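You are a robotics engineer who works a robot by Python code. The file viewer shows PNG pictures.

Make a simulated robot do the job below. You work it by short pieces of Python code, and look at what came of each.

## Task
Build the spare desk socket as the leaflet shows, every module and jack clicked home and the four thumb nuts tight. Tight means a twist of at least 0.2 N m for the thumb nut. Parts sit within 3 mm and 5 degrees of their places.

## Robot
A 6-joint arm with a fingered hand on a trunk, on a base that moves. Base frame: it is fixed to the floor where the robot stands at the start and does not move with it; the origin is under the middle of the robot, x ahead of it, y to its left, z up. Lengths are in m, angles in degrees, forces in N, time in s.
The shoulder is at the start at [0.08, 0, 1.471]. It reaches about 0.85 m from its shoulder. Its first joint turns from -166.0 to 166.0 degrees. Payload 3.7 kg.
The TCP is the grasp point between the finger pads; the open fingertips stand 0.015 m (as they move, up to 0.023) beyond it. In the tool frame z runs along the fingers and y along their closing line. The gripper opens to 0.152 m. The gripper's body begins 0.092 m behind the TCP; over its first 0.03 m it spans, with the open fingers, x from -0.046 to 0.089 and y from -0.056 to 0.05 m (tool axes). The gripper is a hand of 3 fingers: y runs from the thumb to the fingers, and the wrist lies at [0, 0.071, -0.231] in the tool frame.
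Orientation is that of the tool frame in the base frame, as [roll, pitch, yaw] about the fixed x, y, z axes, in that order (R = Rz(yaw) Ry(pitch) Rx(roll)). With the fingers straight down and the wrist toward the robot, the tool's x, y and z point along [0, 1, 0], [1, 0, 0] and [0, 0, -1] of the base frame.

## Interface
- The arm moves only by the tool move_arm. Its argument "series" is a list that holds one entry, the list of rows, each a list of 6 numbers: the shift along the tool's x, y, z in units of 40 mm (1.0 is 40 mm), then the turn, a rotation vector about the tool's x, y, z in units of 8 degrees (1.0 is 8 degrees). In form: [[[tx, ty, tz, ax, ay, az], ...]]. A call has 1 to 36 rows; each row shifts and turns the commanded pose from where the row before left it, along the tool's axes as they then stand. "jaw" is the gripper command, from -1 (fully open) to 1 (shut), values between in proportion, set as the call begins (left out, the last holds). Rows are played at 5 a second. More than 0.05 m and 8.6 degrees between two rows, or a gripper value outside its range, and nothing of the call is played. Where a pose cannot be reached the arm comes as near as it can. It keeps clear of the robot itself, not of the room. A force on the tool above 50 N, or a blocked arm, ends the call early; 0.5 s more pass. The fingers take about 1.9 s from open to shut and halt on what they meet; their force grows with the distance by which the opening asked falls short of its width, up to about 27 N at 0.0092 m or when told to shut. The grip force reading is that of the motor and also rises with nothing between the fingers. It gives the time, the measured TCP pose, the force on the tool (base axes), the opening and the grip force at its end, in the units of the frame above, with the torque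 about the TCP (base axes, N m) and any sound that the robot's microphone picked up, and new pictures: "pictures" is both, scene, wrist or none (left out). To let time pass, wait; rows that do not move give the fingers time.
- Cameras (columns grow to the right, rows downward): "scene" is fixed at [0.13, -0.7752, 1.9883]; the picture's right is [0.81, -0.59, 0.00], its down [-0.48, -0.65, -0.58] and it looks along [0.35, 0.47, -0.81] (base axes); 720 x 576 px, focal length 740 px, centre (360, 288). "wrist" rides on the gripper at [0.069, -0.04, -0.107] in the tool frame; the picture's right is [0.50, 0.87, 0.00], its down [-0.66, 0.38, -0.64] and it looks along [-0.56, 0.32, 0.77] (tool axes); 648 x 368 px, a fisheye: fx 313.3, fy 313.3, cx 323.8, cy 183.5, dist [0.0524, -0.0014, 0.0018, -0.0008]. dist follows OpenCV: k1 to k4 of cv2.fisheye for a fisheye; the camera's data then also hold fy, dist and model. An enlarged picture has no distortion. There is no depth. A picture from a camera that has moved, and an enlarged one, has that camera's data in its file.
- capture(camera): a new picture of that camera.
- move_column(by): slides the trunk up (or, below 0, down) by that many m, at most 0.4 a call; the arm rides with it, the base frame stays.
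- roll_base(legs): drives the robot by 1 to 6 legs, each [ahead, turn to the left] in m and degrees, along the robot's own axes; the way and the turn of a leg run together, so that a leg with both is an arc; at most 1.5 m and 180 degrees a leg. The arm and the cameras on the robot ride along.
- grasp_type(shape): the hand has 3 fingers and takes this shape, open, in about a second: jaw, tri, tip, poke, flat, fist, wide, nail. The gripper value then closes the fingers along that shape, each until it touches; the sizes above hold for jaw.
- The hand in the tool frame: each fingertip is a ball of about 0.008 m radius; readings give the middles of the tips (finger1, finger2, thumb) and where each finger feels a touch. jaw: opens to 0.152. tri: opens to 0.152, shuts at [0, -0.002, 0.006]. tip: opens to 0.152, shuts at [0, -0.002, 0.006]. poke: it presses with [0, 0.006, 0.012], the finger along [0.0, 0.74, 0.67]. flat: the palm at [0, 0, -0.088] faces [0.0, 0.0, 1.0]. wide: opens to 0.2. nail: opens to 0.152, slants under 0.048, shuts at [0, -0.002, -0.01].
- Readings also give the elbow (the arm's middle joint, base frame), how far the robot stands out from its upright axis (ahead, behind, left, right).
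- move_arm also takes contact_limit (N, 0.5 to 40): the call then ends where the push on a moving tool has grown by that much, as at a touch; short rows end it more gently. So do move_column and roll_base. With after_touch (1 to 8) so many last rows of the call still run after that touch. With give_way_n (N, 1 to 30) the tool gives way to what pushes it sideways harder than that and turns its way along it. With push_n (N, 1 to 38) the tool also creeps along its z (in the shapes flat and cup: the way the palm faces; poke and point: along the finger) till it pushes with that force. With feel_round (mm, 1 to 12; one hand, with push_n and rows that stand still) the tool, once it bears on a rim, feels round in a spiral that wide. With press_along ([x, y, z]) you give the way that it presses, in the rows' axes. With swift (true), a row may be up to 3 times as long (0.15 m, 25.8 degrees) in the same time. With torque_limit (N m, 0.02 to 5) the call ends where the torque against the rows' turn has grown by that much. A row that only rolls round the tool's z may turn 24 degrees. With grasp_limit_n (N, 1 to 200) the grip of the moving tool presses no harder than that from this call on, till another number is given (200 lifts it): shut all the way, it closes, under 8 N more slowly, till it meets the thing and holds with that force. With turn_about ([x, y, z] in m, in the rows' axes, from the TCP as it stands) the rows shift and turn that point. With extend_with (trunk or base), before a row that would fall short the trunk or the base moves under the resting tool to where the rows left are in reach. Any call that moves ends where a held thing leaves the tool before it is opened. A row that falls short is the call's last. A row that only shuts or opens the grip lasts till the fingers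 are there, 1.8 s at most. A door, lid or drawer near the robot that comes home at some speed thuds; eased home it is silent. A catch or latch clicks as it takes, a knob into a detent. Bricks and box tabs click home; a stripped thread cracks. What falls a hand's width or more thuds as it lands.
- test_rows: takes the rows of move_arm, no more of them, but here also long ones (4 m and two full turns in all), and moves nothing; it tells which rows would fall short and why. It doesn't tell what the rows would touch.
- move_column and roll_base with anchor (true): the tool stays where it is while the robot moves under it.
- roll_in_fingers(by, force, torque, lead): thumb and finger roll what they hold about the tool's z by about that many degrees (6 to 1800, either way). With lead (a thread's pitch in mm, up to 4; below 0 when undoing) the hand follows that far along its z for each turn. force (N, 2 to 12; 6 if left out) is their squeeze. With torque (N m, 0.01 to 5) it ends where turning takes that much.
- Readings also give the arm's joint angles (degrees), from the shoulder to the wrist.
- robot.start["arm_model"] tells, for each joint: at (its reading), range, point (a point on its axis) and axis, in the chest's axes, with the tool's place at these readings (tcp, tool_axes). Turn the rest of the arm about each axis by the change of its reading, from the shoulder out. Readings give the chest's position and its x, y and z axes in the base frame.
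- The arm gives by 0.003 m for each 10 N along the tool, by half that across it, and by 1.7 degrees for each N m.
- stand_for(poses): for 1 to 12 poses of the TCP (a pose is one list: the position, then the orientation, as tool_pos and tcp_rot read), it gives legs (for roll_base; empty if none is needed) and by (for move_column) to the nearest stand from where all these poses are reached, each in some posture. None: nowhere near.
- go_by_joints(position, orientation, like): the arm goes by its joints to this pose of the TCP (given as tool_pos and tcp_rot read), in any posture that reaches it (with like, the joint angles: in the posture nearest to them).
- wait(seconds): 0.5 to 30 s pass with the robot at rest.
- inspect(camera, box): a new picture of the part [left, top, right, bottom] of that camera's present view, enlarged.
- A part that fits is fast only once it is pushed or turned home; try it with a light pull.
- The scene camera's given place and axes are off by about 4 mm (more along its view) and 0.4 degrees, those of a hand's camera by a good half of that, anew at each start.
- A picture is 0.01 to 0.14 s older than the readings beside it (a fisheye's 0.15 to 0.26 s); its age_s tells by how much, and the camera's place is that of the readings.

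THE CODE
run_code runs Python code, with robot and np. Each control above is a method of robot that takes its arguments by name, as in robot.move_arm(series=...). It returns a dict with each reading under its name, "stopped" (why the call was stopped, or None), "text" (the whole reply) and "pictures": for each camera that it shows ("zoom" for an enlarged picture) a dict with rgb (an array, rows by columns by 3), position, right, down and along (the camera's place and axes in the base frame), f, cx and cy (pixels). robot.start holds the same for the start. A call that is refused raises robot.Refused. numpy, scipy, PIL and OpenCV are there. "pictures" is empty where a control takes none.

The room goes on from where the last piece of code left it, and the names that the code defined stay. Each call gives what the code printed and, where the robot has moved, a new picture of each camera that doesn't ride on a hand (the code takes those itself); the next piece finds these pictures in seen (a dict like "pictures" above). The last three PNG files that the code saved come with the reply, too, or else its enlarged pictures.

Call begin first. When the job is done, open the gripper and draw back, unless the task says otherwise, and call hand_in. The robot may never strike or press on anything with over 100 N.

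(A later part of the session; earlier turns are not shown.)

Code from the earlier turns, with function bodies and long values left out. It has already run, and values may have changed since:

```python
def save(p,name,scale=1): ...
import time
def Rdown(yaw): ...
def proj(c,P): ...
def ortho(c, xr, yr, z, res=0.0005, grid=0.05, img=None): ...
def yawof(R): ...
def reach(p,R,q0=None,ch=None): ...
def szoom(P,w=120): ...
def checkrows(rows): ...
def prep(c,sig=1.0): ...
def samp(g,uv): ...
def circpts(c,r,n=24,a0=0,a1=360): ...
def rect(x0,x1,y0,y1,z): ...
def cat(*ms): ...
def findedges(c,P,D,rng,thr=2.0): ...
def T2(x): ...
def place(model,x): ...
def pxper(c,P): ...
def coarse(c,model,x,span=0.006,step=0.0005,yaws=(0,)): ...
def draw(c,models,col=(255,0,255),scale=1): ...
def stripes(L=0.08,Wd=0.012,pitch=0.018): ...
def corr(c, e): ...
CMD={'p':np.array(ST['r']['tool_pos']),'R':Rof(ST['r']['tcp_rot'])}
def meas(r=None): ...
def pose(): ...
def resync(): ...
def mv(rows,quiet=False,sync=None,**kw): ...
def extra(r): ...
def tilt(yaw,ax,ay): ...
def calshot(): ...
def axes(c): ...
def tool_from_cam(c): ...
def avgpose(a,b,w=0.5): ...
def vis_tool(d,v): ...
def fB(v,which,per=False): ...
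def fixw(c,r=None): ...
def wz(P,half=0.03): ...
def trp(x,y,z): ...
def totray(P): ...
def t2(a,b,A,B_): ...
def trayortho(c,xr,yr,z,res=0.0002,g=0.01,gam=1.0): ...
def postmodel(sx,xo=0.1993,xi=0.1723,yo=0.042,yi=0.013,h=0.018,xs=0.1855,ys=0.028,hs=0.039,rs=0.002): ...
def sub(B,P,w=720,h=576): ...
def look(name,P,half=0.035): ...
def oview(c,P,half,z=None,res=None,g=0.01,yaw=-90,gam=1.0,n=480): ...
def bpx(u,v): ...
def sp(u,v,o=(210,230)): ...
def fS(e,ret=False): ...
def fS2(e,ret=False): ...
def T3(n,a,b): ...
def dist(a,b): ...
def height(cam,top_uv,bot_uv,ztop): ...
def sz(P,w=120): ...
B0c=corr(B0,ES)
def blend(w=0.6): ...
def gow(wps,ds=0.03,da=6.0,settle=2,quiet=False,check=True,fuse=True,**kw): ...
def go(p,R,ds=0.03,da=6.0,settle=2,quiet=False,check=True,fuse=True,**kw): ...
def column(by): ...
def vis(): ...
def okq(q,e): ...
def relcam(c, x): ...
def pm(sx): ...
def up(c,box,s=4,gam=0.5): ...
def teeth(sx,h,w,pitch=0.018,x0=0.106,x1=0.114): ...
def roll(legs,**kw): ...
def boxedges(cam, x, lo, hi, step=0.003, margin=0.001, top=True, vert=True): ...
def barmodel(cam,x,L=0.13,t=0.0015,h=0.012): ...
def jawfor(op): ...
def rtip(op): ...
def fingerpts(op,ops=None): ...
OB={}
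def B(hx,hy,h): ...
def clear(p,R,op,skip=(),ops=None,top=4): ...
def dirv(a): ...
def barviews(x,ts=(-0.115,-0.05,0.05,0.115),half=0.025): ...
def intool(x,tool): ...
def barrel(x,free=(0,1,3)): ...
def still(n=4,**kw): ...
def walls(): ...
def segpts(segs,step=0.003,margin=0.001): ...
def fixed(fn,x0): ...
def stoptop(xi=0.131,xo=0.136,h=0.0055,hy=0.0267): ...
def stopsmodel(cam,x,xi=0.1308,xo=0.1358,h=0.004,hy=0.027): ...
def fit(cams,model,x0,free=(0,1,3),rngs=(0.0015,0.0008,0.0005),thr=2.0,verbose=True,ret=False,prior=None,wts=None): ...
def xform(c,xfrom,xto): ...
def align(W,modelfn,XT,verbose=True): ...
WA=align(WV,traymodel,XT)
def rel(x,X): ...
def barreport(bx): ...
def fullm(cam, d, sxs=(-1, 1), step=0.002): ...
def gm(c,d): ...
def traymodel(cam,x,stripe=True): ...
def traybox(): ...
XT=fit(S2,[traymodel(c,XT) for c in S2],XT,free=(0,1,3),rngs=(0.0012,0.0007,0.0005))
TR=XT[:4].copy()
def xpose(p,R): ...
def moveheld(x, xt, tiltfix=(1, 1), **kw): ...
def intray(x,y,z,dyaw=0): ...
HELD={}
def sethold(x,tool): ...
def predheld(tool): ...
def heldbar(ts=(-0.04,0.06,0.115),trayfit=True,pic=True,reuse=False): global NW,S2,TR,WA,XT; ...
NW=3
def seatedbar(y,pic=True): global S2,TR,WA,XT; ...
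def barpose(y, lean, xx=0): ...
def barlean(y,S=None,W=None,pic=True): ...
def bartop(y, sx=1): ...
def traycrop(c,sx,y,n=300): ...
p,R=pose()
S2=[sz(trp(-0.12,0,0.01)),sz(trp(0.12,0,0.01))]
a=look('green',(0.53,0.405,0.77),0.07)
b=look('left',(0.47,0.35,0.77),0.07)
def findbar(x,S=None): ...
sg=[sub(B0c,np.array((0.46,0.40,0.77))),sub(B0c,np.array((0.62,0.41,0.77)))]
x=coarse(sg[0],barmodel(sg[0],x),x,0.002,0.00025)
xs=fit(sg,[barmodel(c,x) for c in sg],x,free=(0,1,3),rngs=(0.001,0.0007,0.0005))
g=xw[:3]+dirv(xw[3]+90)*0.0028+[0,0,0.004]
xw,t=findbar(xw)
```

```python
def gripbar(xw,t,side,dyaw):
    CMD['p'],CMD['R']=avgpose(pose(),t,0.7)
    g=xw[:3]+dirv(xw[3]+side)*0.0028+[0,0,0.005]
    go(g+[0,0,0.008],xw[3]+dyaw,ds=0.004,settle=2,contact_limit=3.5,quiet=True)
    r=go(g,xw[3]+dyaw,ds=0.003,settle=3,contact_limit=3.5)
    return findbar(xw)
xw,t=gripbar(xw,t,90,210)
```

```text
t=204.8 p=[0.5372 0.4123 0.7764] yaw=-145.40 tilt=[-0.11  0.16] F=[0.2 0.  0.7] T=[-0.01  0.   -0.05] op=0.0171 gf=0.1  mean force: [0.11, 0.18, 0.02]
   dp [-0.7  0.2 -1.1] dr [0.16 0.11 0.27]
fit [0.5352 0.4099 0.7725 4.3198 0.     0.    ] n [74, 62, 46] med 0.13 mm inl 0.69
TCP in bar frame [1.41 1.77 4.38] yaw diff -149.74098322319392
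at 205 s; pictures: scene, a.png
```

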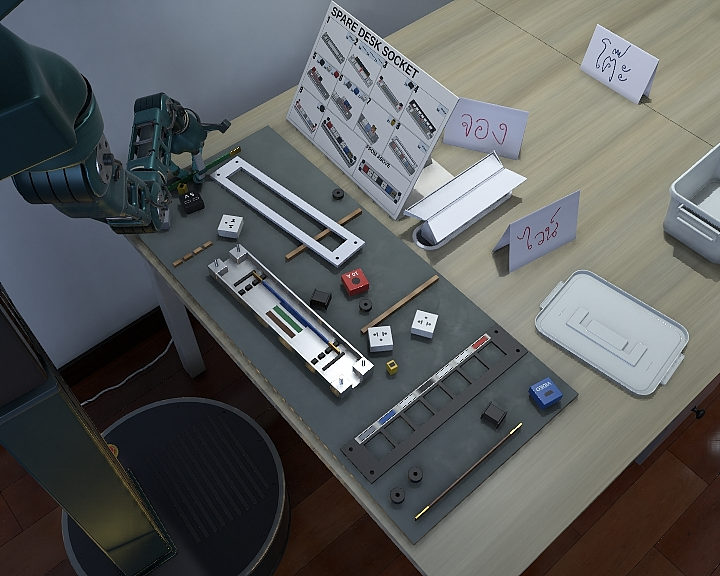

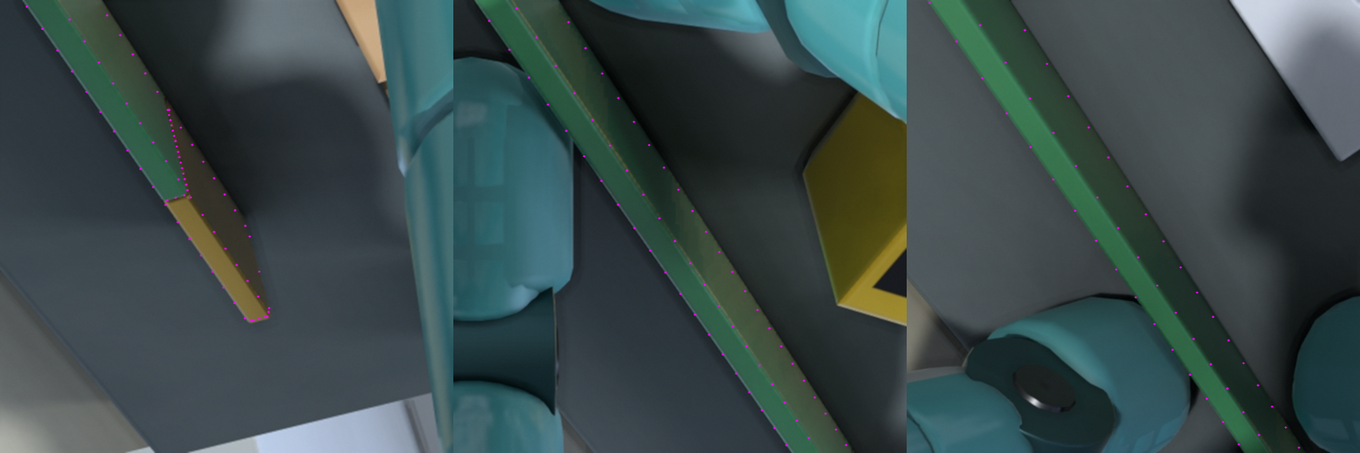

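```python
r=still(8,push_n=3);print(r['fingertips'])
r=still(8,jaw=1,grasp_limit_n=7,push_n=3);print(r['fingertips'])
r=still(5,push_n=3);print(r['fingertips'])
xw,t=findbar(xw);sethold(xw,t)
p,R=pose();r=go(p+[0,0,0.006],R,ds=0.0015,settle=4);print(r['fingertips'])
xg=predheld(meas());zb=barviews(xg,ts=(-0.115,-0.04,0.03));xg=predheld(zb[0]['tool'])
save(np.hstack([draw(c,place(barmodel(c,xg),xg)) for c in zb]),'b.png',0.7)
```

```text
t=206.7 p=[0.5381 0.412  0.7766] yaw=-145.40 tilt=[-0.11  0.16] F=[-1.2 -0.2  2. ] T=[ 0.03 -0.03 -0.01] op=0.0186 gf=0.2  mean force: [-0.22, -0.51, 2.66] | touch: [[0.0148, 0.007, 0.0153], [-0.0124, 0.0091, 0.0157], [0.0015, -0.0195, 0.0159]]
   (resync) dp [ 0.6 -0.2 -0.2]
[[0.0149, 0.0089, 0.006], [-0.0146, 0.0093, 0.0063], [-0.0005, -0.0171, 0.0053]]
t=208.5 p=[0.5379 0.4119 0.7766] yaw=-145.40 tilt=[-0.06  0.08] F=[-0.5  0.8  3.2] T=[-0.02 -0.05 -0.01] op=0.0016 gf=6.9  mean force: [-0.91, -0.03, 2.62] | touch: [[0.0056, 0.0028, 0.008], [-0.002, 0.0032, 0.0064], [0.0022, -0.0031, 0.0059]]
   (resync) dp [-0.2 -0.1  0. ]
[[0.0103, 0.0064, 0.0058], [-0.0071, 0.0036, 0.0061], [-0.0001, -0.007, 0.0053]]
t=209.7 p=[0.5379 0.412  0.7766] yaw=-145.40 tilt=[-0.06  0.08] F=[0.  0.4 2.7] T=[-0.04 -0.05  0.03] op=0.0016 gf=6.9  mean force: [-0.6, -0.36, 2.83] | touch: [[0.0057, 0.003, 0.0082], [-0.0017, 0.0028, 0.0065], [0.0024, -0.0029, 0.0058]]
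   (resync) dp [0.  0.1 0. ]
[[0.0103, 0.0064, 0.0058], [-0.0071, 0.0036, 0.0061], [-0.0001, -0.007, 0.0053]]
fit [0.537  0.4084 0.7725 4.4149 0.     0.    ] n [70, 62, 41] med 0.18 mm inl 0.92
TCP in bar frame [0.34 3.33 2.93] yaw diff -149.7882464758235
t=211.4 p=[0.5378 0.411  0.7793] yaw=-145.40 tilt=[-0.2   0.11] F=[ 0.4 -0.3 -0.7] T=[0.01 0.01 0.04] op=0.0015 gf=7.0  mean force: [0.03, -0.19, -0.36] | touch: [[0.005, 0.0032, 0.006], [-0.0021, 0.0024, 0.0057], [0.0008, -0.0029, 0.0057]]
   dp [-0.1 -1.  -3.3] dr [0.03 0.14 0.  ]
[[0.0103, 0.0064, 0.0058], [-0.0071, 0.0036, 0.0061], [-0.0001, -0.007, 0.0053]]
at 211 s; pictures: scene, a.png, b.png
```

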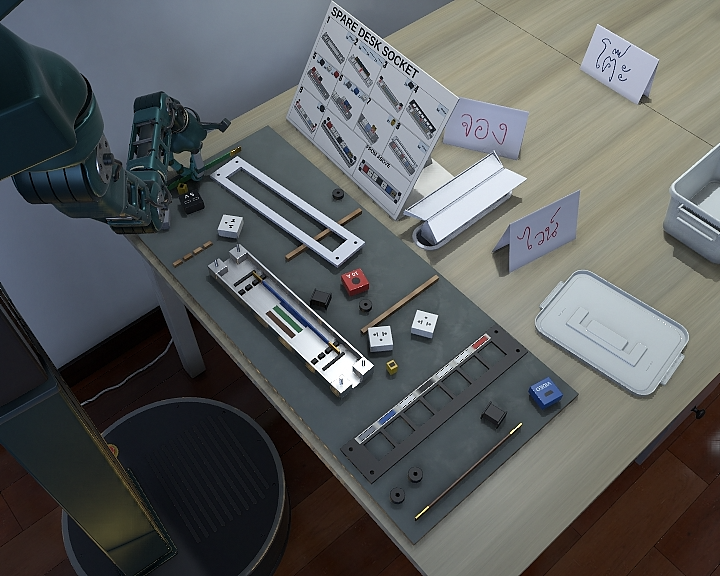

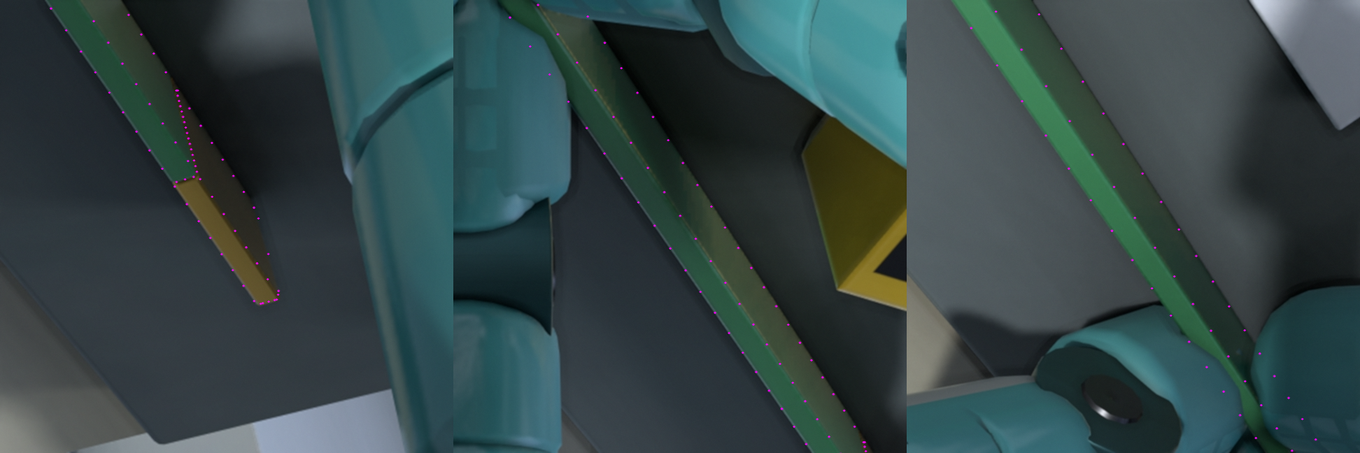

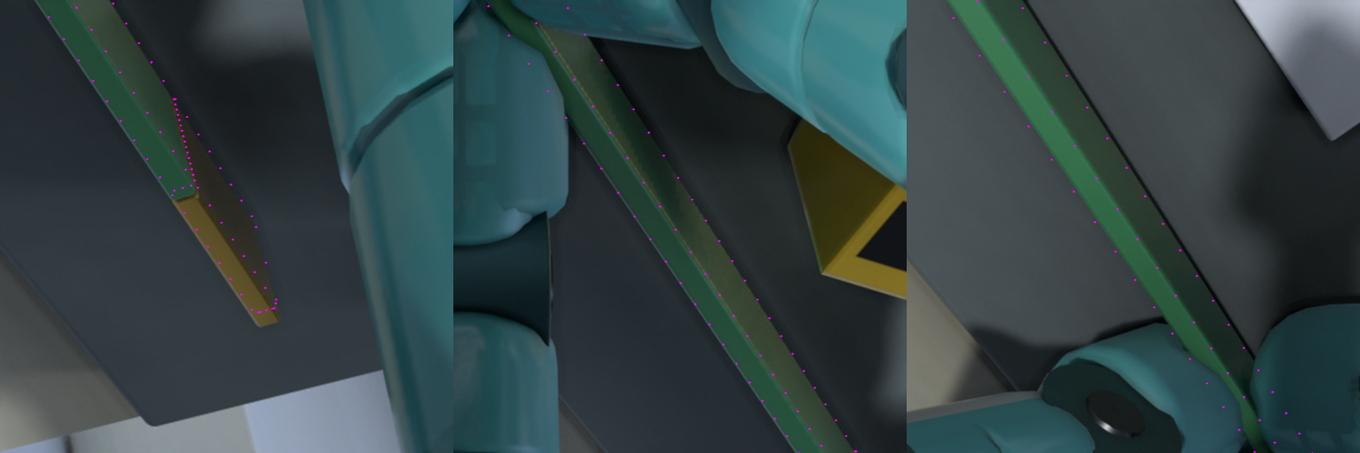

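```python
p,R=pose();r=go(p+[0,0,0.05],R,ds=0.008,settle=1)
column(0.07)
tgt=trp(0,0.0028,0.07)
r=gow([((0.55,0.22,0.885),178),((0.52,0.03,0.86),142),(tgt,127.05)],ds=0.018,da=3.5)
r=go(trp(0,0.0028,0.036),127.05,ds=0.006,settle=4,contact_limit=3.5)
bx=heldbar()
```

```text
t=213.4 p=[0.5382 0.4122 0.8293] yaw=-145.40 tilt=[-0.11  0.16] F=[ 0.5 -0.1 -0.6] T=[ 0.02  0.03 -0.02] op=0.0015 gf=6.8  touch: [[0.0053, 0.0039, 0.0053], [-0.0022, 0.0034, 0.0058], [0.0008, -0.003, 0.0061]]
   dp [ 0.3  0.2 -3.3] dr [0.08 0.06 0.  ]
t=214.8 p=[0.5375 0.4117 0.8983] yaw=-145.40 tilt=[-0.14  0.03] F=[-0.2 -0.7 -0.5] T=[-0.02 -0.03  0.01] op=0.0015 gf=6.8  touch: [[0.0047, 0.003, 0.006], -, [0.001, -0.0034, 0.0063]]
t=220.8 p=[ 0.4949 -0.0466  0.8382] yaw=127.10 tilt=[ 0.28 -0.04] F=[ 0.4  0.  -1.4] T=[ 0.05 -0.02  0.02] op=0.0021 gf=6.5  mean force: [-0.02, -0.61, -0.98] | touch: [[0.0049, 0.0032, 0.0064], -, -]
   dp [-2.8  0.3  1.2] dr [-0.04 -0.28  0.05]
t=223.1 p=[ 0.498  -0.0471  0.8039] yaw=126.60 tilt=[ 0.28 -0.04] F=[ 1.3  0.3 -0.4] T=[-0.01  0.    0.02] op=0.0022 gf=7.0  mean force: [-0.16, -0.19, -0.71] | touch: [[0.005, 0.003, 0.0059], -, -]
   dp [ 0.3 -0.2  0.9] dr [-0.04 -0.28 -0.45]
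fit [  0.4949  -0.0473   0.767  -82.9495   0.       0.    ] n [396, 429] med 0.10 mm inl 0.83
fit [  0.4939  -0.0467   0.7681 -82.9405  -0.0741   0.0614] n [15, 30, 96] med 0.07 mm inl 0.89
fit [  0.4949  -0.048    0.7993 -83.8574   0.5166   0.0892] n [127, 124, 60, 42] med 0.09 mm inl 0.78
top ends [130.7  -2.2  32.1] [-129.3    2.    32.5] bottom at combs [110.7  -1.7  20.1] [-109.3    1.7   20.5]
in hand [3.2442 0.99   3.6255]
at 223 s; pictures: scene, a.png, b.png
```

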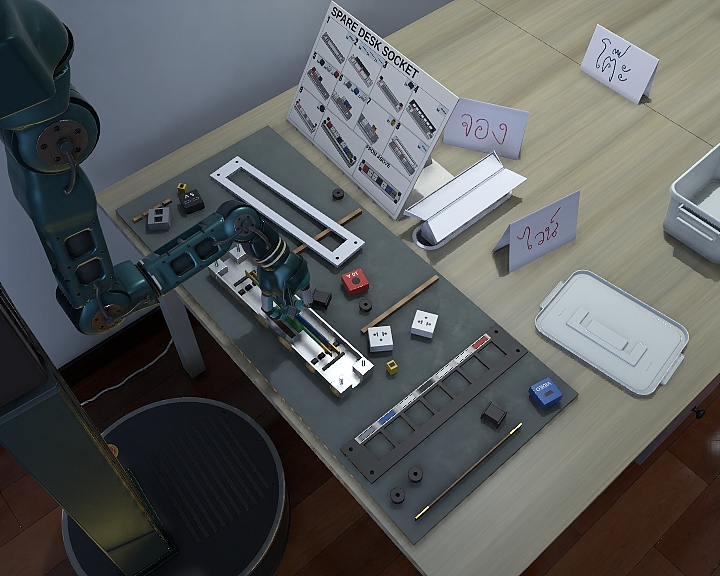

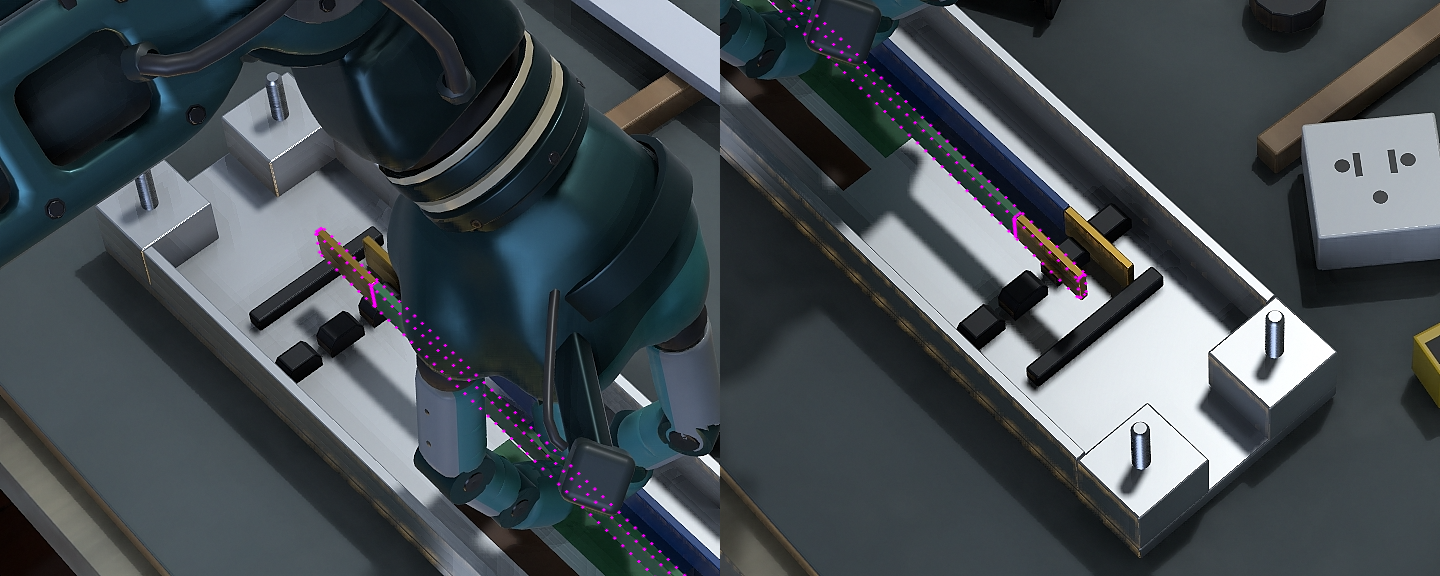

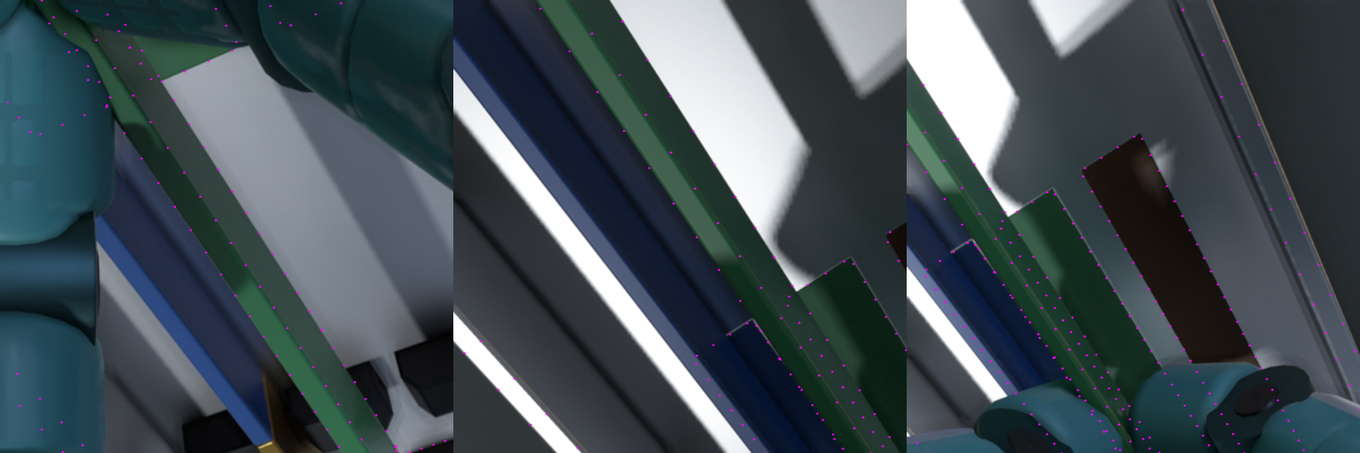

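```python
TS=(0.04,-0.06,-0.115)
bx=moveheld(bx,intray(0,0,0.024,0),tiltfix=(0,0),contact_limit=3.5,ds=0.003)
bx=heldbar(ts=TS)
bx=moveheld(bx,intray(0,0,0.0205,0),tiltfix=(0,0.5),contact_limit=3.5,ds=0.002)
bx=heldbar(ts=TS)
```

```text
t=224.7 p=[ 0.4987 -0.0467  0.7944] yaw=127.60 tilt=[ 0.14 -0.02] F=[-0.8 -0.1 -0.4] T=[-0.02 -0.01  0.  ] op=0.0022 gf=6.6  mean force: [0.11, -0.21, -0.48] | touch: [[0.0053, 0.0025, 0.0063], -, -]
   dp [ 0.8 -0.4 -0.8] dr [ 0.    0.03 -0.09]
fit [  0.4949  -0.0473   0.767  -82.9438   0.       0.    ] n [366, 428] med 0.10 mm inl 0.83
fit [  0.4943  -0.0474   0.7679 -83.1433   0.1187  -0.1848] n [63, 18, 80, 105] med 0.05 mm inl 0.88
fit [  0.4956  -0.0486   0.7915 -82.7043   0.5635   0.4454] n [130, 126, 43, 83, 72] med 0.09 mm inl 0.80
top ends [131.4   1.1  23.4] [-128.6   -0.    25.5] bottom at combs [111.3   1.1  11.6] [-108.7    0.2   13.3]
in hand [4.2156 0.2365 2.3706]
t=226.3 p=[ 0.4973 -0.044   0.7905] yaw=127.60 tilt=[ 0.14 -0.02] F=[ 0.7  0.2 -1.8] T=[ 0.01 -0.01  0.04] op=0.0022 gf=7.0  mean force: [0.04, -0.11, -0.69] | touch: [[0.0047, 0.0038, 0.0063], -, -]
   dp [ 0.1  1.  -0.8] dr [0.22 0.06 0.15]
fit [  0.4949  -0.0473   0.767  -82.9397   0.       0.    ] n [373, 440] med 0.09 mm inl 0.83
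fit [  0.4942  -0.0465   0.7673 -82.8133  -0.1284   0.0192] n [71, 17, 79, 110] med 0.09 mm inl 0.85
fit [  0.4949  -0.0463   0.7865 -82.867    0.4427   0.4582] n [123, 127, 45, 83, 63] med 0.13 mm inl 0.78
top ends [129.    0.3  18.5] [-131.    -0.    20.6] bottom at combs [108.9   0.4   6.6] [-111.1    0.1    8.4]
in hand [3.4013 0.6198 3.7407]
at 226 s; pictures: scene, a.png, b.png
```

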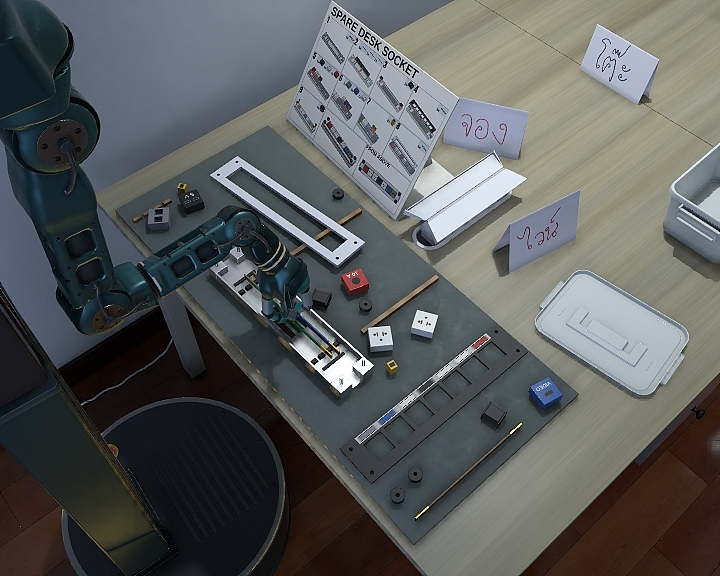

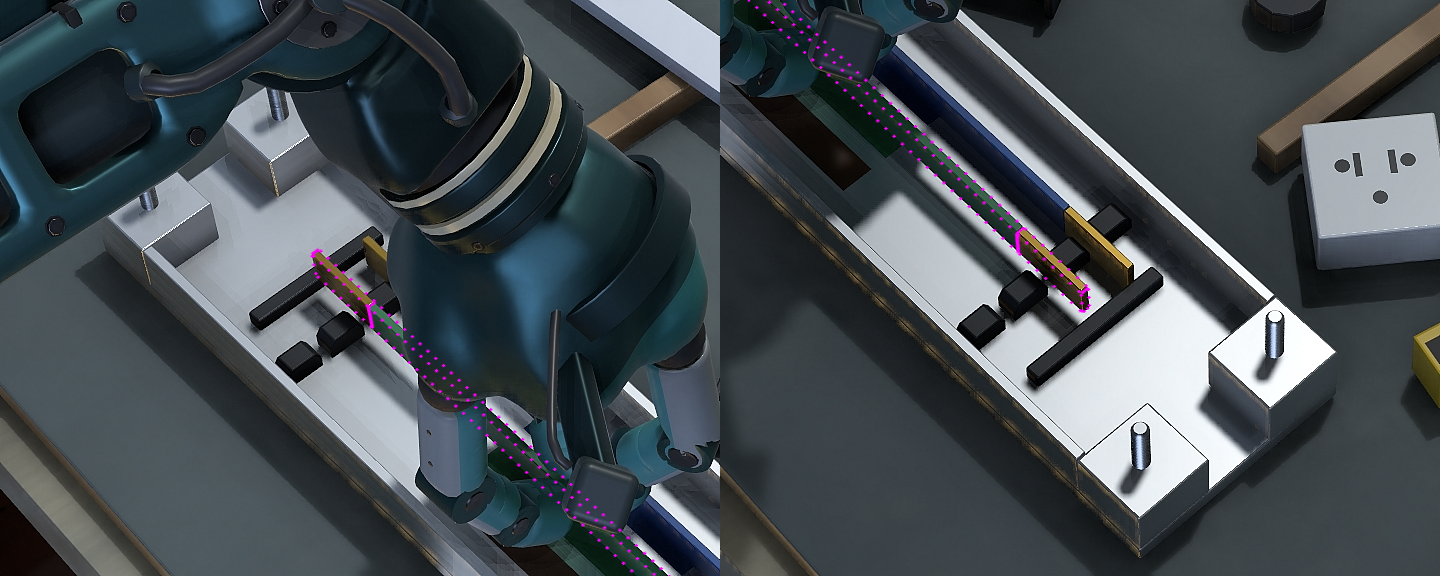

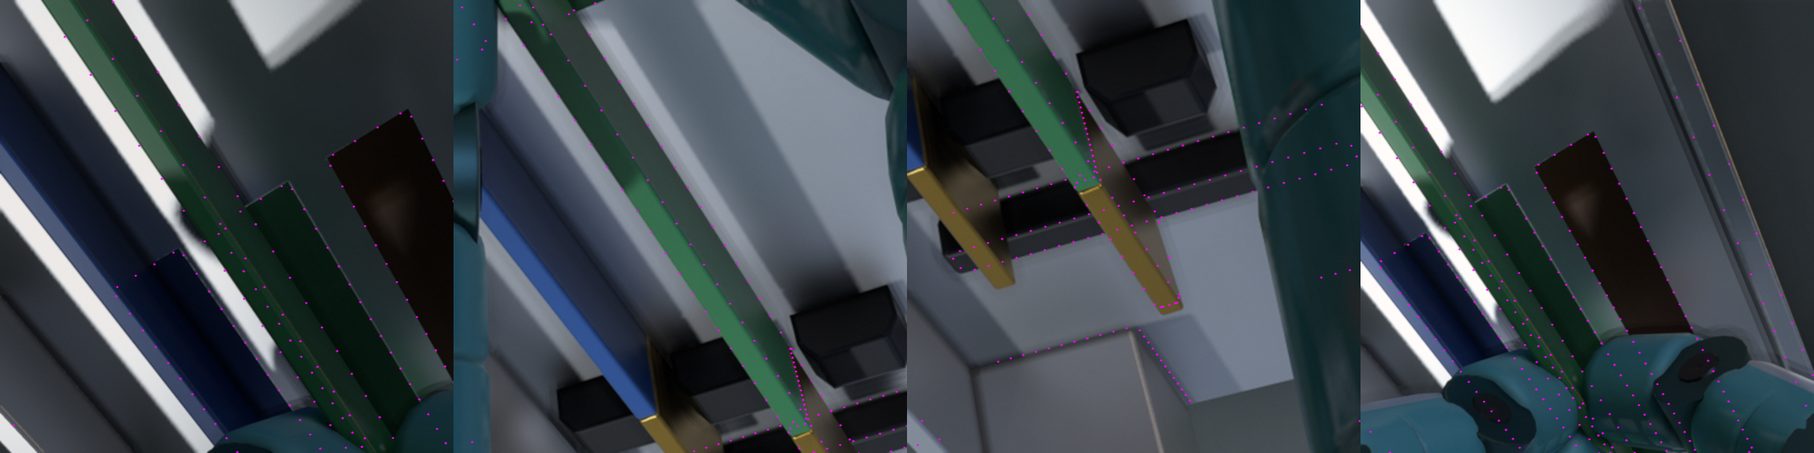

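```python
def score(cams,mods,x,tol=0.2):
    s=0
    for c,m in zip(cams,mods):
        P,D=place(m,x[:6]);k=c['f']/np.maximum(0.03,(P-c['position'])@c['along'])
        ok,e,n=findedges(c,P,D,4.0,2.5);r=(((proj(c,P)-e)*n).sum(1)/k*1000)[ok];s+=np.exp(-0.5*(r/tol)**2).sum()
    return s
def multifit(cams,mods,x0,free,sig,n=8,rngs=(0.0012,0.0007,0.0005),prior=None,verbose=True):
    rs=np.random.RandomState(0);best=None;x0=np.array(x0,float)
    for i in range(n):
        x=x0.copy()
        if i: x[list(free)]+=rs.randn(len(free))*np.array(sig)*np.array([1e-3,1e-3,1e-3,1,1,1])[list(free)]
        x=fit(cams,mods,x,free=free,rngs=rngs,prior=prior,verbose=False);s=score(cams,mods,x)
        if best is None or s>best[0]: best=(s,x)
    return fit(cams,mods,best[1],free=free,rngs=(0.0005,),prior=prior,verbose=verbose)
def align(W,modelfn,XT,verbose=True):
    x=multifit(W,[modelfn(c,XT) for c in W],XT,(0,1,2,3,4,5),(.8,.8,.8,.15,.15,.15),n=8,rngs=(0.0015,0.0008,0.0005),prior=(1,1,1,.2,.2,.2),verbose=verbose)
    return [xform(c,x,XT) for c in W]
t0=time.time();WA=align(WA,traymodel,XT);print(time.time()-t0)
bx=heldbar(reuse=True);bx=heldbar(reuse=True)
```

```text
fit [  0.4949  -0.0473   0.767  -82.9393  -0.2079   0.0297] n [71, 17, 78, 108] med 0.10 mm inl 0.87
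10.005812644958496
fit [  0.495   -0.0461   0.7861 -82.7983   0.345    0.5679] n [124, 128, 47, 83, 63] med 0.13 mm inl 0.82
top ends [128.8   0.6  17.8] [-131.2   -0.1   20.4] bottom at combs [108.7   0.6   6. ] [-111.3    0.1    8.2]
in hand [3.1212 0.7139 4.2225]
fit [  0.4951  -0.0457   0.7857 -82.7459   0.2435   0.694 ] n [123, 128, 46, 84, 63] med 0.13 mm inl 0.82
top ends [128.4   0.9  17.1] [-131.5   -0.    20.2] bottom at combs [108.3   0.8   5.3] [-111.7    0.1    8. ]
in hand [2.8137 0.9231 4.6677]
at 226 s; pictures: a.png, b.png
```

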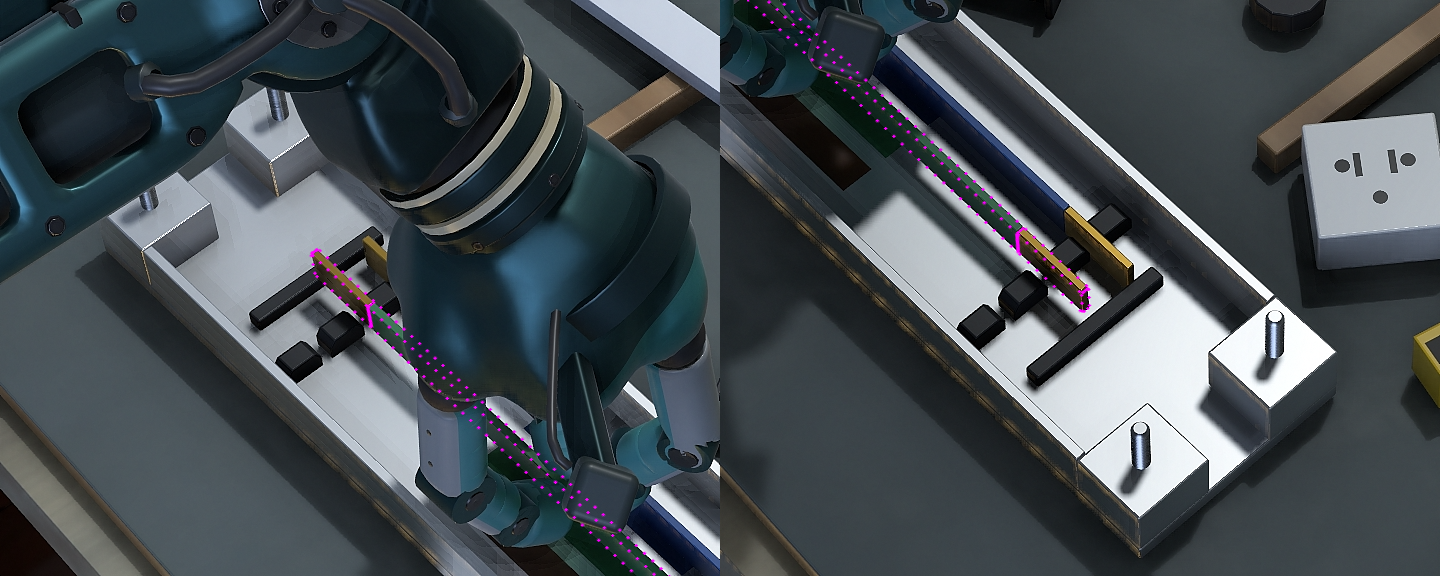

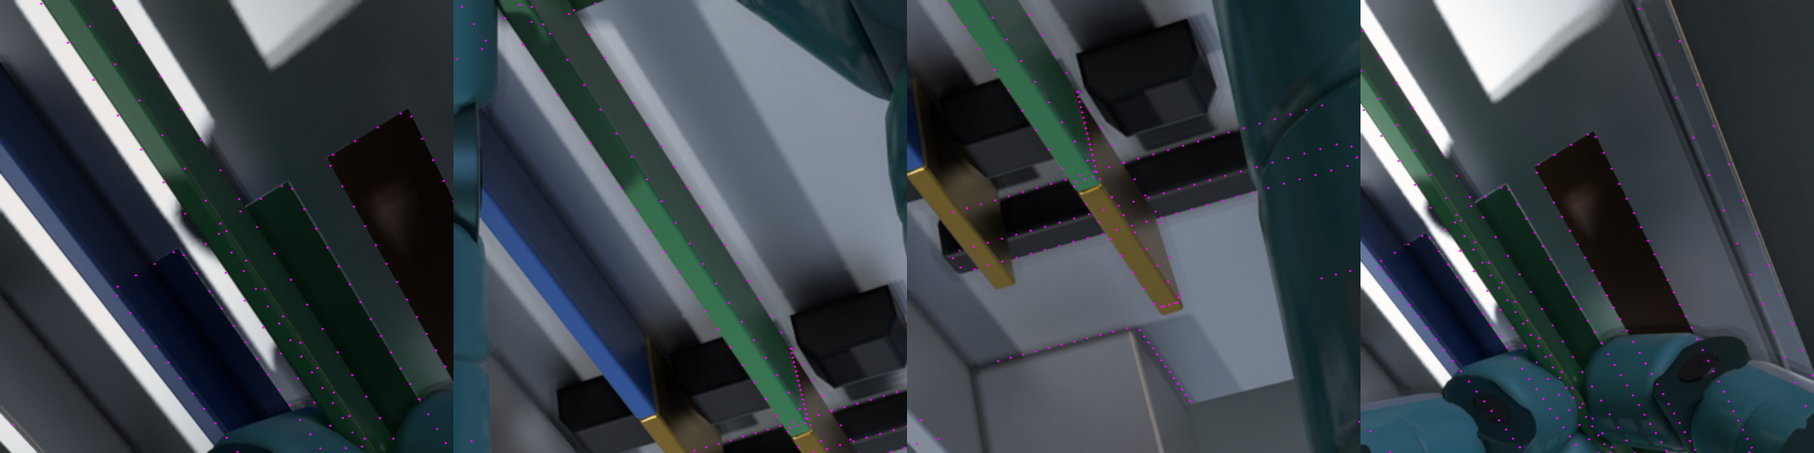

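```python
def heldbar(ts=(-0.04,0.06,0.115),trayfit=False,pic=True,reuse=False):
    global XT,TR,S2,WA,NW
    if not reuse:
        S2=[sz(trp(-0.12,0,0.01)),sz(trp(0.12,0,0.01))]
        if trayfit:
            XT=fit(S2,[traymodel(c,XT) for c in S2],XT,free=(0,1,3),rngs=(0.001,0.0007,0.0005));TR=XT[:4].copy();OB['tray']=(TR,traybox())
        W=barviews(predheld(meas()),ts=ts);NW=len(W)
        p,R=pose();W.append(wz(np.r_[(p+R@[0.03,-0.015,0])[:2],0.767],0.04))
        WA=align(W,traymodel,XT)
    allc=S2+WA[:NW];bx=predheld(WA[0]['tool'])
    bx=multifit(allc,[barmodel(c,bx) for c in allc],bx,(0,1,2,3,4,5),(.5,.8,1,.2,1,.4),n=10,rngs=(0.0012,0.0008,0.0005),prior=(1.5,1.5,1.5,1,3,0.7))
    barreport(bx);sethold(bx,WA[0]['tool']);print('in hand',HELD['p']*1000)
    if pic:
        save(np.hstack([draw(c,[place(barmodel(c,bx),bx)]) for c in S2]),'a.png')
        save(np.hstack([draw(c,[place(barmodel(c,bx),bx),place(traymodel(c,XT),XT)]) for c in WA]),'b.png',0.7)
    return bx
HELD['p']=np.array([0.004,0.0003,0.0028])
p,R=pose();go(p+dirv(-83)*0.0005+[0,0,-0.0004],R,settle=4,fuse=False)
bx=heldbar(ts=TS)
```

```text
t=227.4 p=[ 0.4975 -0.0449  0.7915] yaw=127.60 tilt=[ 0.14 -0.02] F=[-1.6 -0.3 -0.8] T=[0.01 0.01 0.  ] op=0.0022 gf=6.7  mean force: [0.11, 0.0, -0.95] | touch: [[0.0048, 0.0027, 0.0062], -, -]
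   dp [0.3 0.6 0.6] dr [0.22 0.06 0.15]
fit [  0.4948  -0.0471   0.7676 -83.1408  -0.1228   0.0197] n [59, 16, 79, 98] med 0.08 mm inl 0.94
fit [  0.4934  -0.0484   0.7884 -82.7512   0.7354   0.2858] n [126, 134, 46, 85, 72] med 0.09 mm inl 0.83
top ends [130.9  -1.2  20.7] [-129.1   -2.    22. ] bottom at combs [110.8  -1.1   8.8] [-109.2   -1.8    9.9]
in hand [ 4.6826 -0.0954  1.679 ]
at 227 s; pictures: scene, a.png, b.png
```

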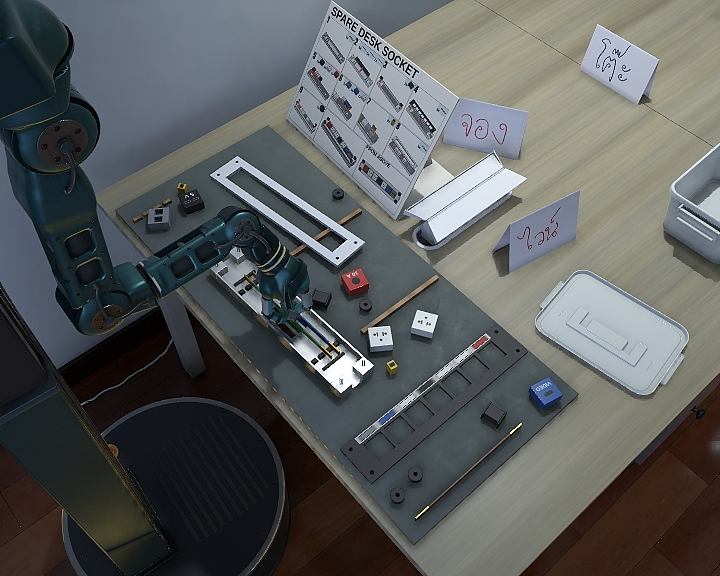

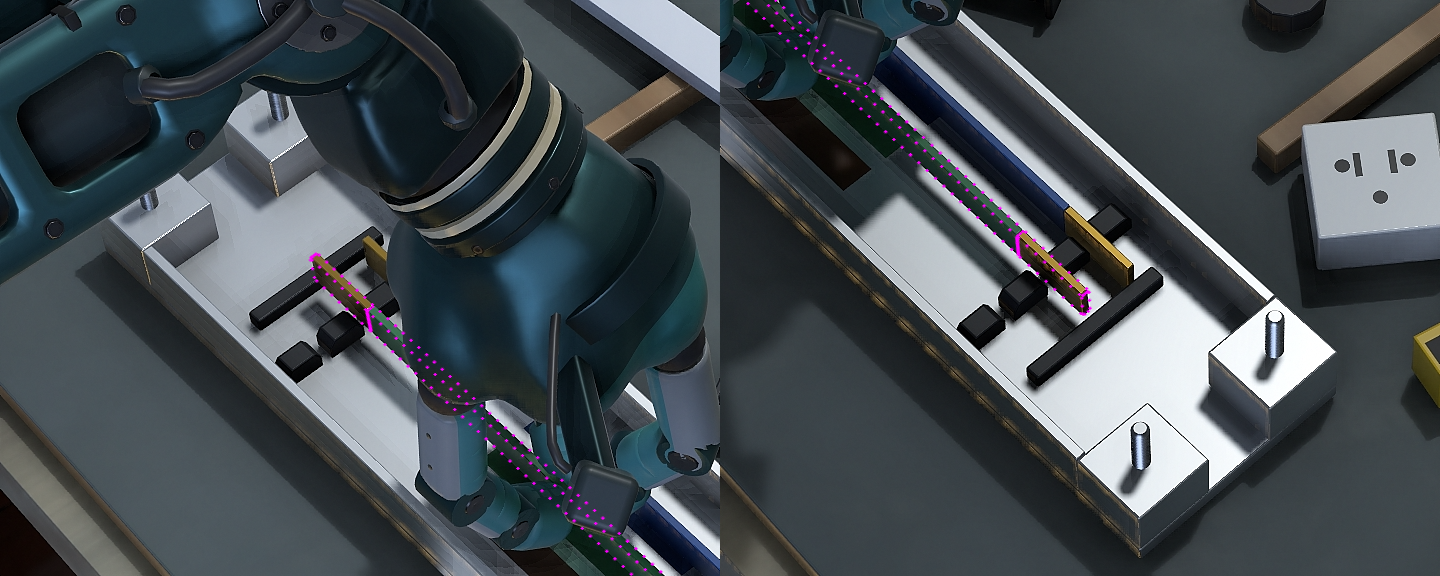

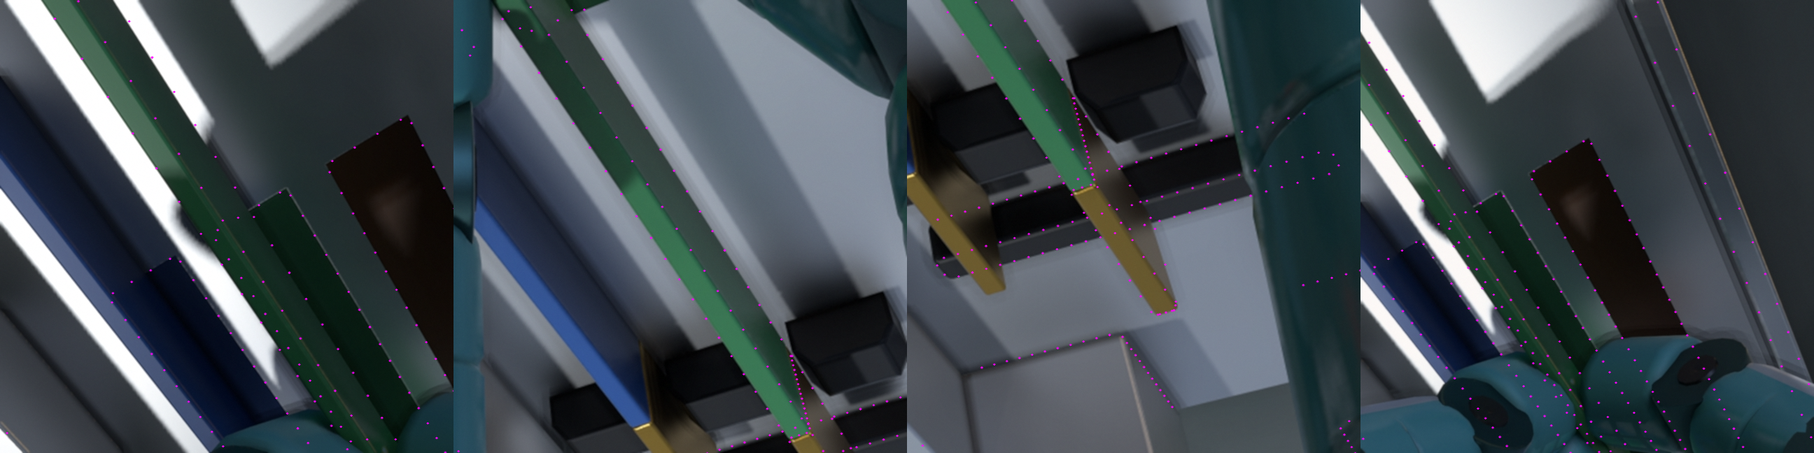

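```python
def servobar(bx,y,ztop,dy,ts,n=5,tx=0.55,ty=1.0,tz=1.0):
    for i in range(n):
        p,R=rel(bx,XT);e=(p-[0,y,ztop])*1000;ey=abs(e[1])+abs(R[1,0])*110
        print('err',np.round(e,2),round(ey,2))
        if abs(e[0])<tx and ey<ty and abs(e[2])<tz: break
        xt=intray(0,y,ztop,dy);xt[:4]=bx[:4]+0.75*(((xt[:4]-bx[:4])+180)%360-180)
        moveheld(bx,xt,tiltfix=(0,0),contact_limit=3.5,ds=0.002,quiet=True)
        bx=heldbar(ts=ts)
    return bx
bx=servobar(bx,0,0.0202,0,TS)
```

```text
err [ 0.88 -1.61  1.18] 1.97
fit [  0.4951  -0.0469   0.7687 -82.8333   0.1739  -0.177 ] n [70, 17, 72, 112] med 0.07 mm inl 0.87
fit [  0.4959  -0.0465   0.7854 -82.9476   0.4682   0.3896] n [122, 121, 45, 84, 63] med 0.12 mm inl 0.79
top ends [129.3   1.1  17.5] [-130.7    1.1   19.3] bottom at combs [109.2   1.2   5.7] [-110.8    1.2    7.2]
in hand [3.5457 0.6288 3.4284]
err [-0.69  1.11 -1.78] 1.12
fit [  0.4944  -0.0477   0.7675 -83.1378   0.1754  -0.1012] n [58, 13, 76, 96] med 0.06 mm inl 0.93
fit [  0.4939  -0.0474   0.7873 -82.6788   0.6104   0.5571] n [124, 129, 44, 82, 73] med 0.08 mm inl 0.83
top ends [130.   -0.4  19. ] [-130.    -1.6   21.6] bottom at combs [109.9  -0.4   7.2] [-110.1   -1.4    9.4]
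in hand [4.241  0.2736 2.3937]
err [-0.01 -1.    0.1 ] 1.51
fit [  0.495   -0.047    0.767  -83.1303  -0.1365   0.2333] n [72, 14, 77, 116] med 0.10 mm inl 0.90
fit [  0.4949  -0.0481   0.7881 -83.246    0.3076  -0.0967] n [124, 132, 42, 85, 71] med 0.09 mm inl 0.81
top ends [130.8  -0.8  21.3] [-129.2    0.6   20.9] bottom at combs [110.8  -0.6   9.3] [-109.2    0.6    8.9]
in hand [ 4.5818 -0.1691  2.0778]
err [ 0.83 -0.1   0.92] 0.69
fit [  0.4941  -0.047    0.7681 -83.1244  -0.0225   0.0054] n [58, 18, 76, 95] med 0.07 mm inl 0.95
fit [  0.4943  -0.0473   0.7872 -83.2263   0.3646   0.0026] n [126, 134, 44, 85, 72] med 0.09 mm inl 0.83
top ends [129.9  -1.2  20.2] [-130.1    0.1   20.2] bottom at combs [109.9  -1.1   8.2] [-110.1    0.     8.2]
in hand [ 4.5751 -0.0195  1.7913]
err [-0.09 -0.6  -0.03] 1.15
fit [  0.4948  -0.0467   0.7679 -83.1264  -0.1048   0.0358] n [71, 15, 78, 110] med 0.09 mm inl 0.92
fit [  0.4954  -0.0475   0.7864 -82.6778   0.1923   0.1686] n [124, 135, 42, 86, 71] med 0.08 mm inl 0.81
top ends [130.3   1.1  19. ] [-129.7   -0.1   19.8] bottom at combs [110.2   1.    7.1] [-109.8    0.     7.7]
in hand [4.0823 0.2519 2.7733]
at 233 s; pictures: scene, a.png, b.png
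```

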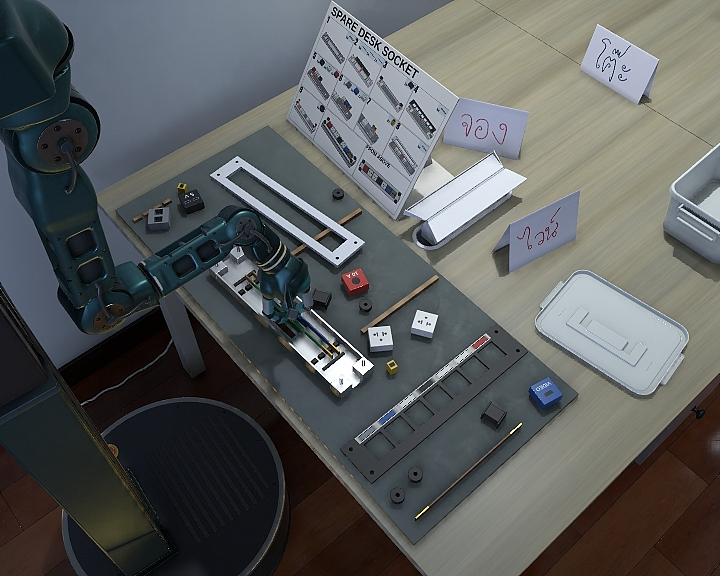

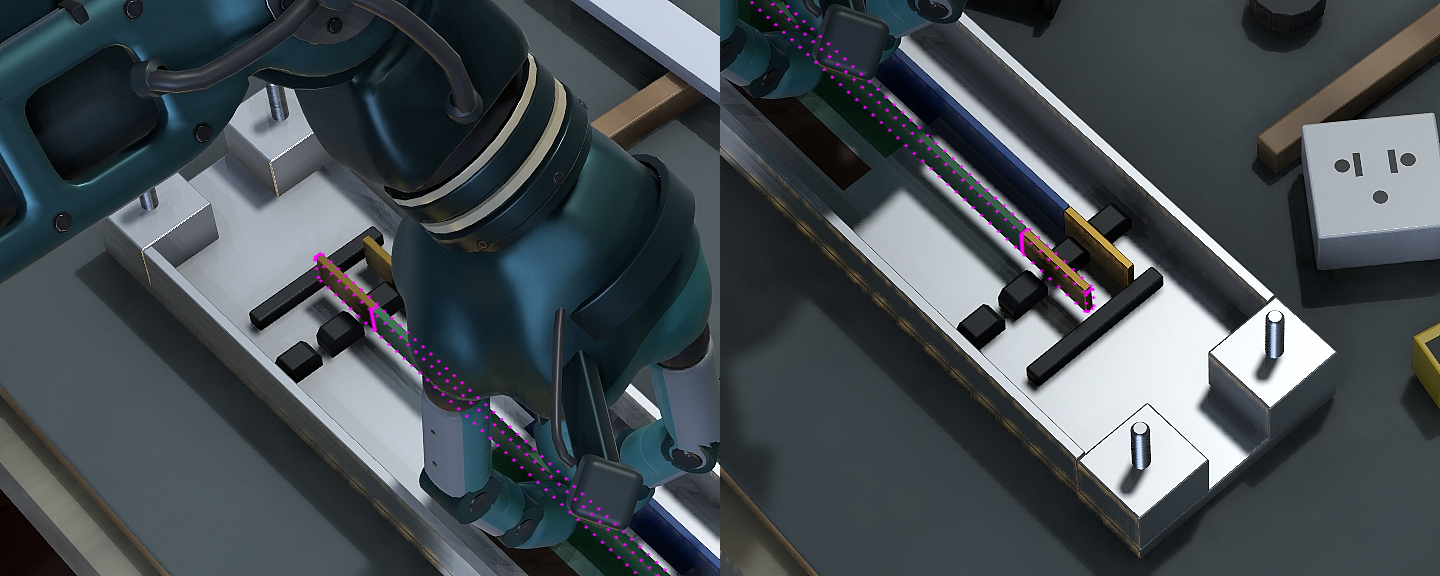

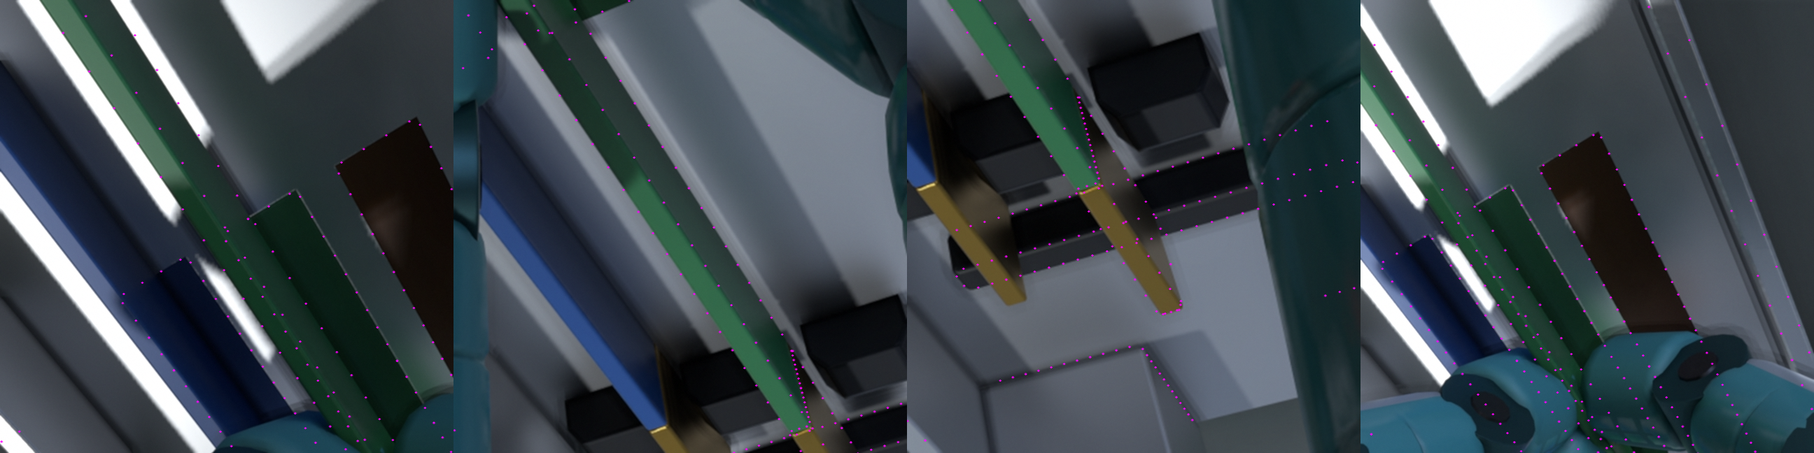

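```python
r=still(4,jaw=1,grasp_limit_n=2);print(r['fingertips'])
r=still(5,jaw=jawfor(0.009));print(r['fingertips'])
p,R=pose();go(p+[0,0,0.012],R,ds=0.003,quiet=True)
p,R=pose();go(p+[0,0,0.04],R,ds=0.012,jaw=0.2)
def combs():
    S=[sz(trp(-0.12,0,0.01)),sz(trp(0.12,0,0.01))]
    save(np.hstack([oview(relcam(c,XT),(sx*0.112,0,0.012),0.03,yaw=0,g=0.006,n=600,gam=0.7) for c,sx in zip(S,(-1,1))]),'a.png')
    W=[z for z in (wz(trp(-0.115,0,0.005),0.04),wz(trp(0.115,0,0.005),0.04)) if z is not None]
    if W: save(np.hstack([z['rgb'] for z in W]),'b.png')
    return S
S2=combs()
```

```text
t=234.5 p=[ 0.4986 -0.0446  0.7901] yaw=127.70 tilt=[-0.27 -0.46] F=[-0.4 -0.6 -0.5] T=[-0.01  0.01  0.02] op=0.0012 gf=2.2  mean force: [-0.17, -0.02, -0.78] | touch: [[0.0044, 0.0031, 0.0069], [-0.003, 0.0032, 0.0061], [0.0024, -0.0036, 0.0058]]
   dp [-0.2 -0.  -0.5] dr [-0.22  0.47  0.14]
[[0.0111, 0.0058, 0.0079], [-0.0073, 0.0038, 0.0058], [0.0001, -0.0085, 0.0054]]
t=236.3 p=[ 0.4985 -0.0446  0.7904] yaw=127.70 tilt=[-0.27 -0.46] F=[-0.7 -0.9 -0.4] T=[ 0.02 -0.02  0.02] op=0.0083 gf=0.1  mean force: [-0.39, -0.29, 0.12]
   dp [-0.3 -0.  -0.2] dr [-0.22  0.47  0.14]
[[0.0122, 0.007, 0.0079], [-0.0115, 0.0065, 0.0058], [0.0003, -0.0115, 0.0058]]
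t=238.9 p=[ 0.4987 -0.0452  0.8432] yaw=127.60 tilt=[-0.05 -0.42] F=[0.1 0.4 0.3] T=[0.02 0.01 0.02] op=0.0613 gf=0.1  mean force: [0.13, 0.44, 0.12]
   dp [ 0.3 -0.7  0.9] dr [-0.07  0.1   0.02]
at 239 s; pictures: scene, a.png, b.png
```

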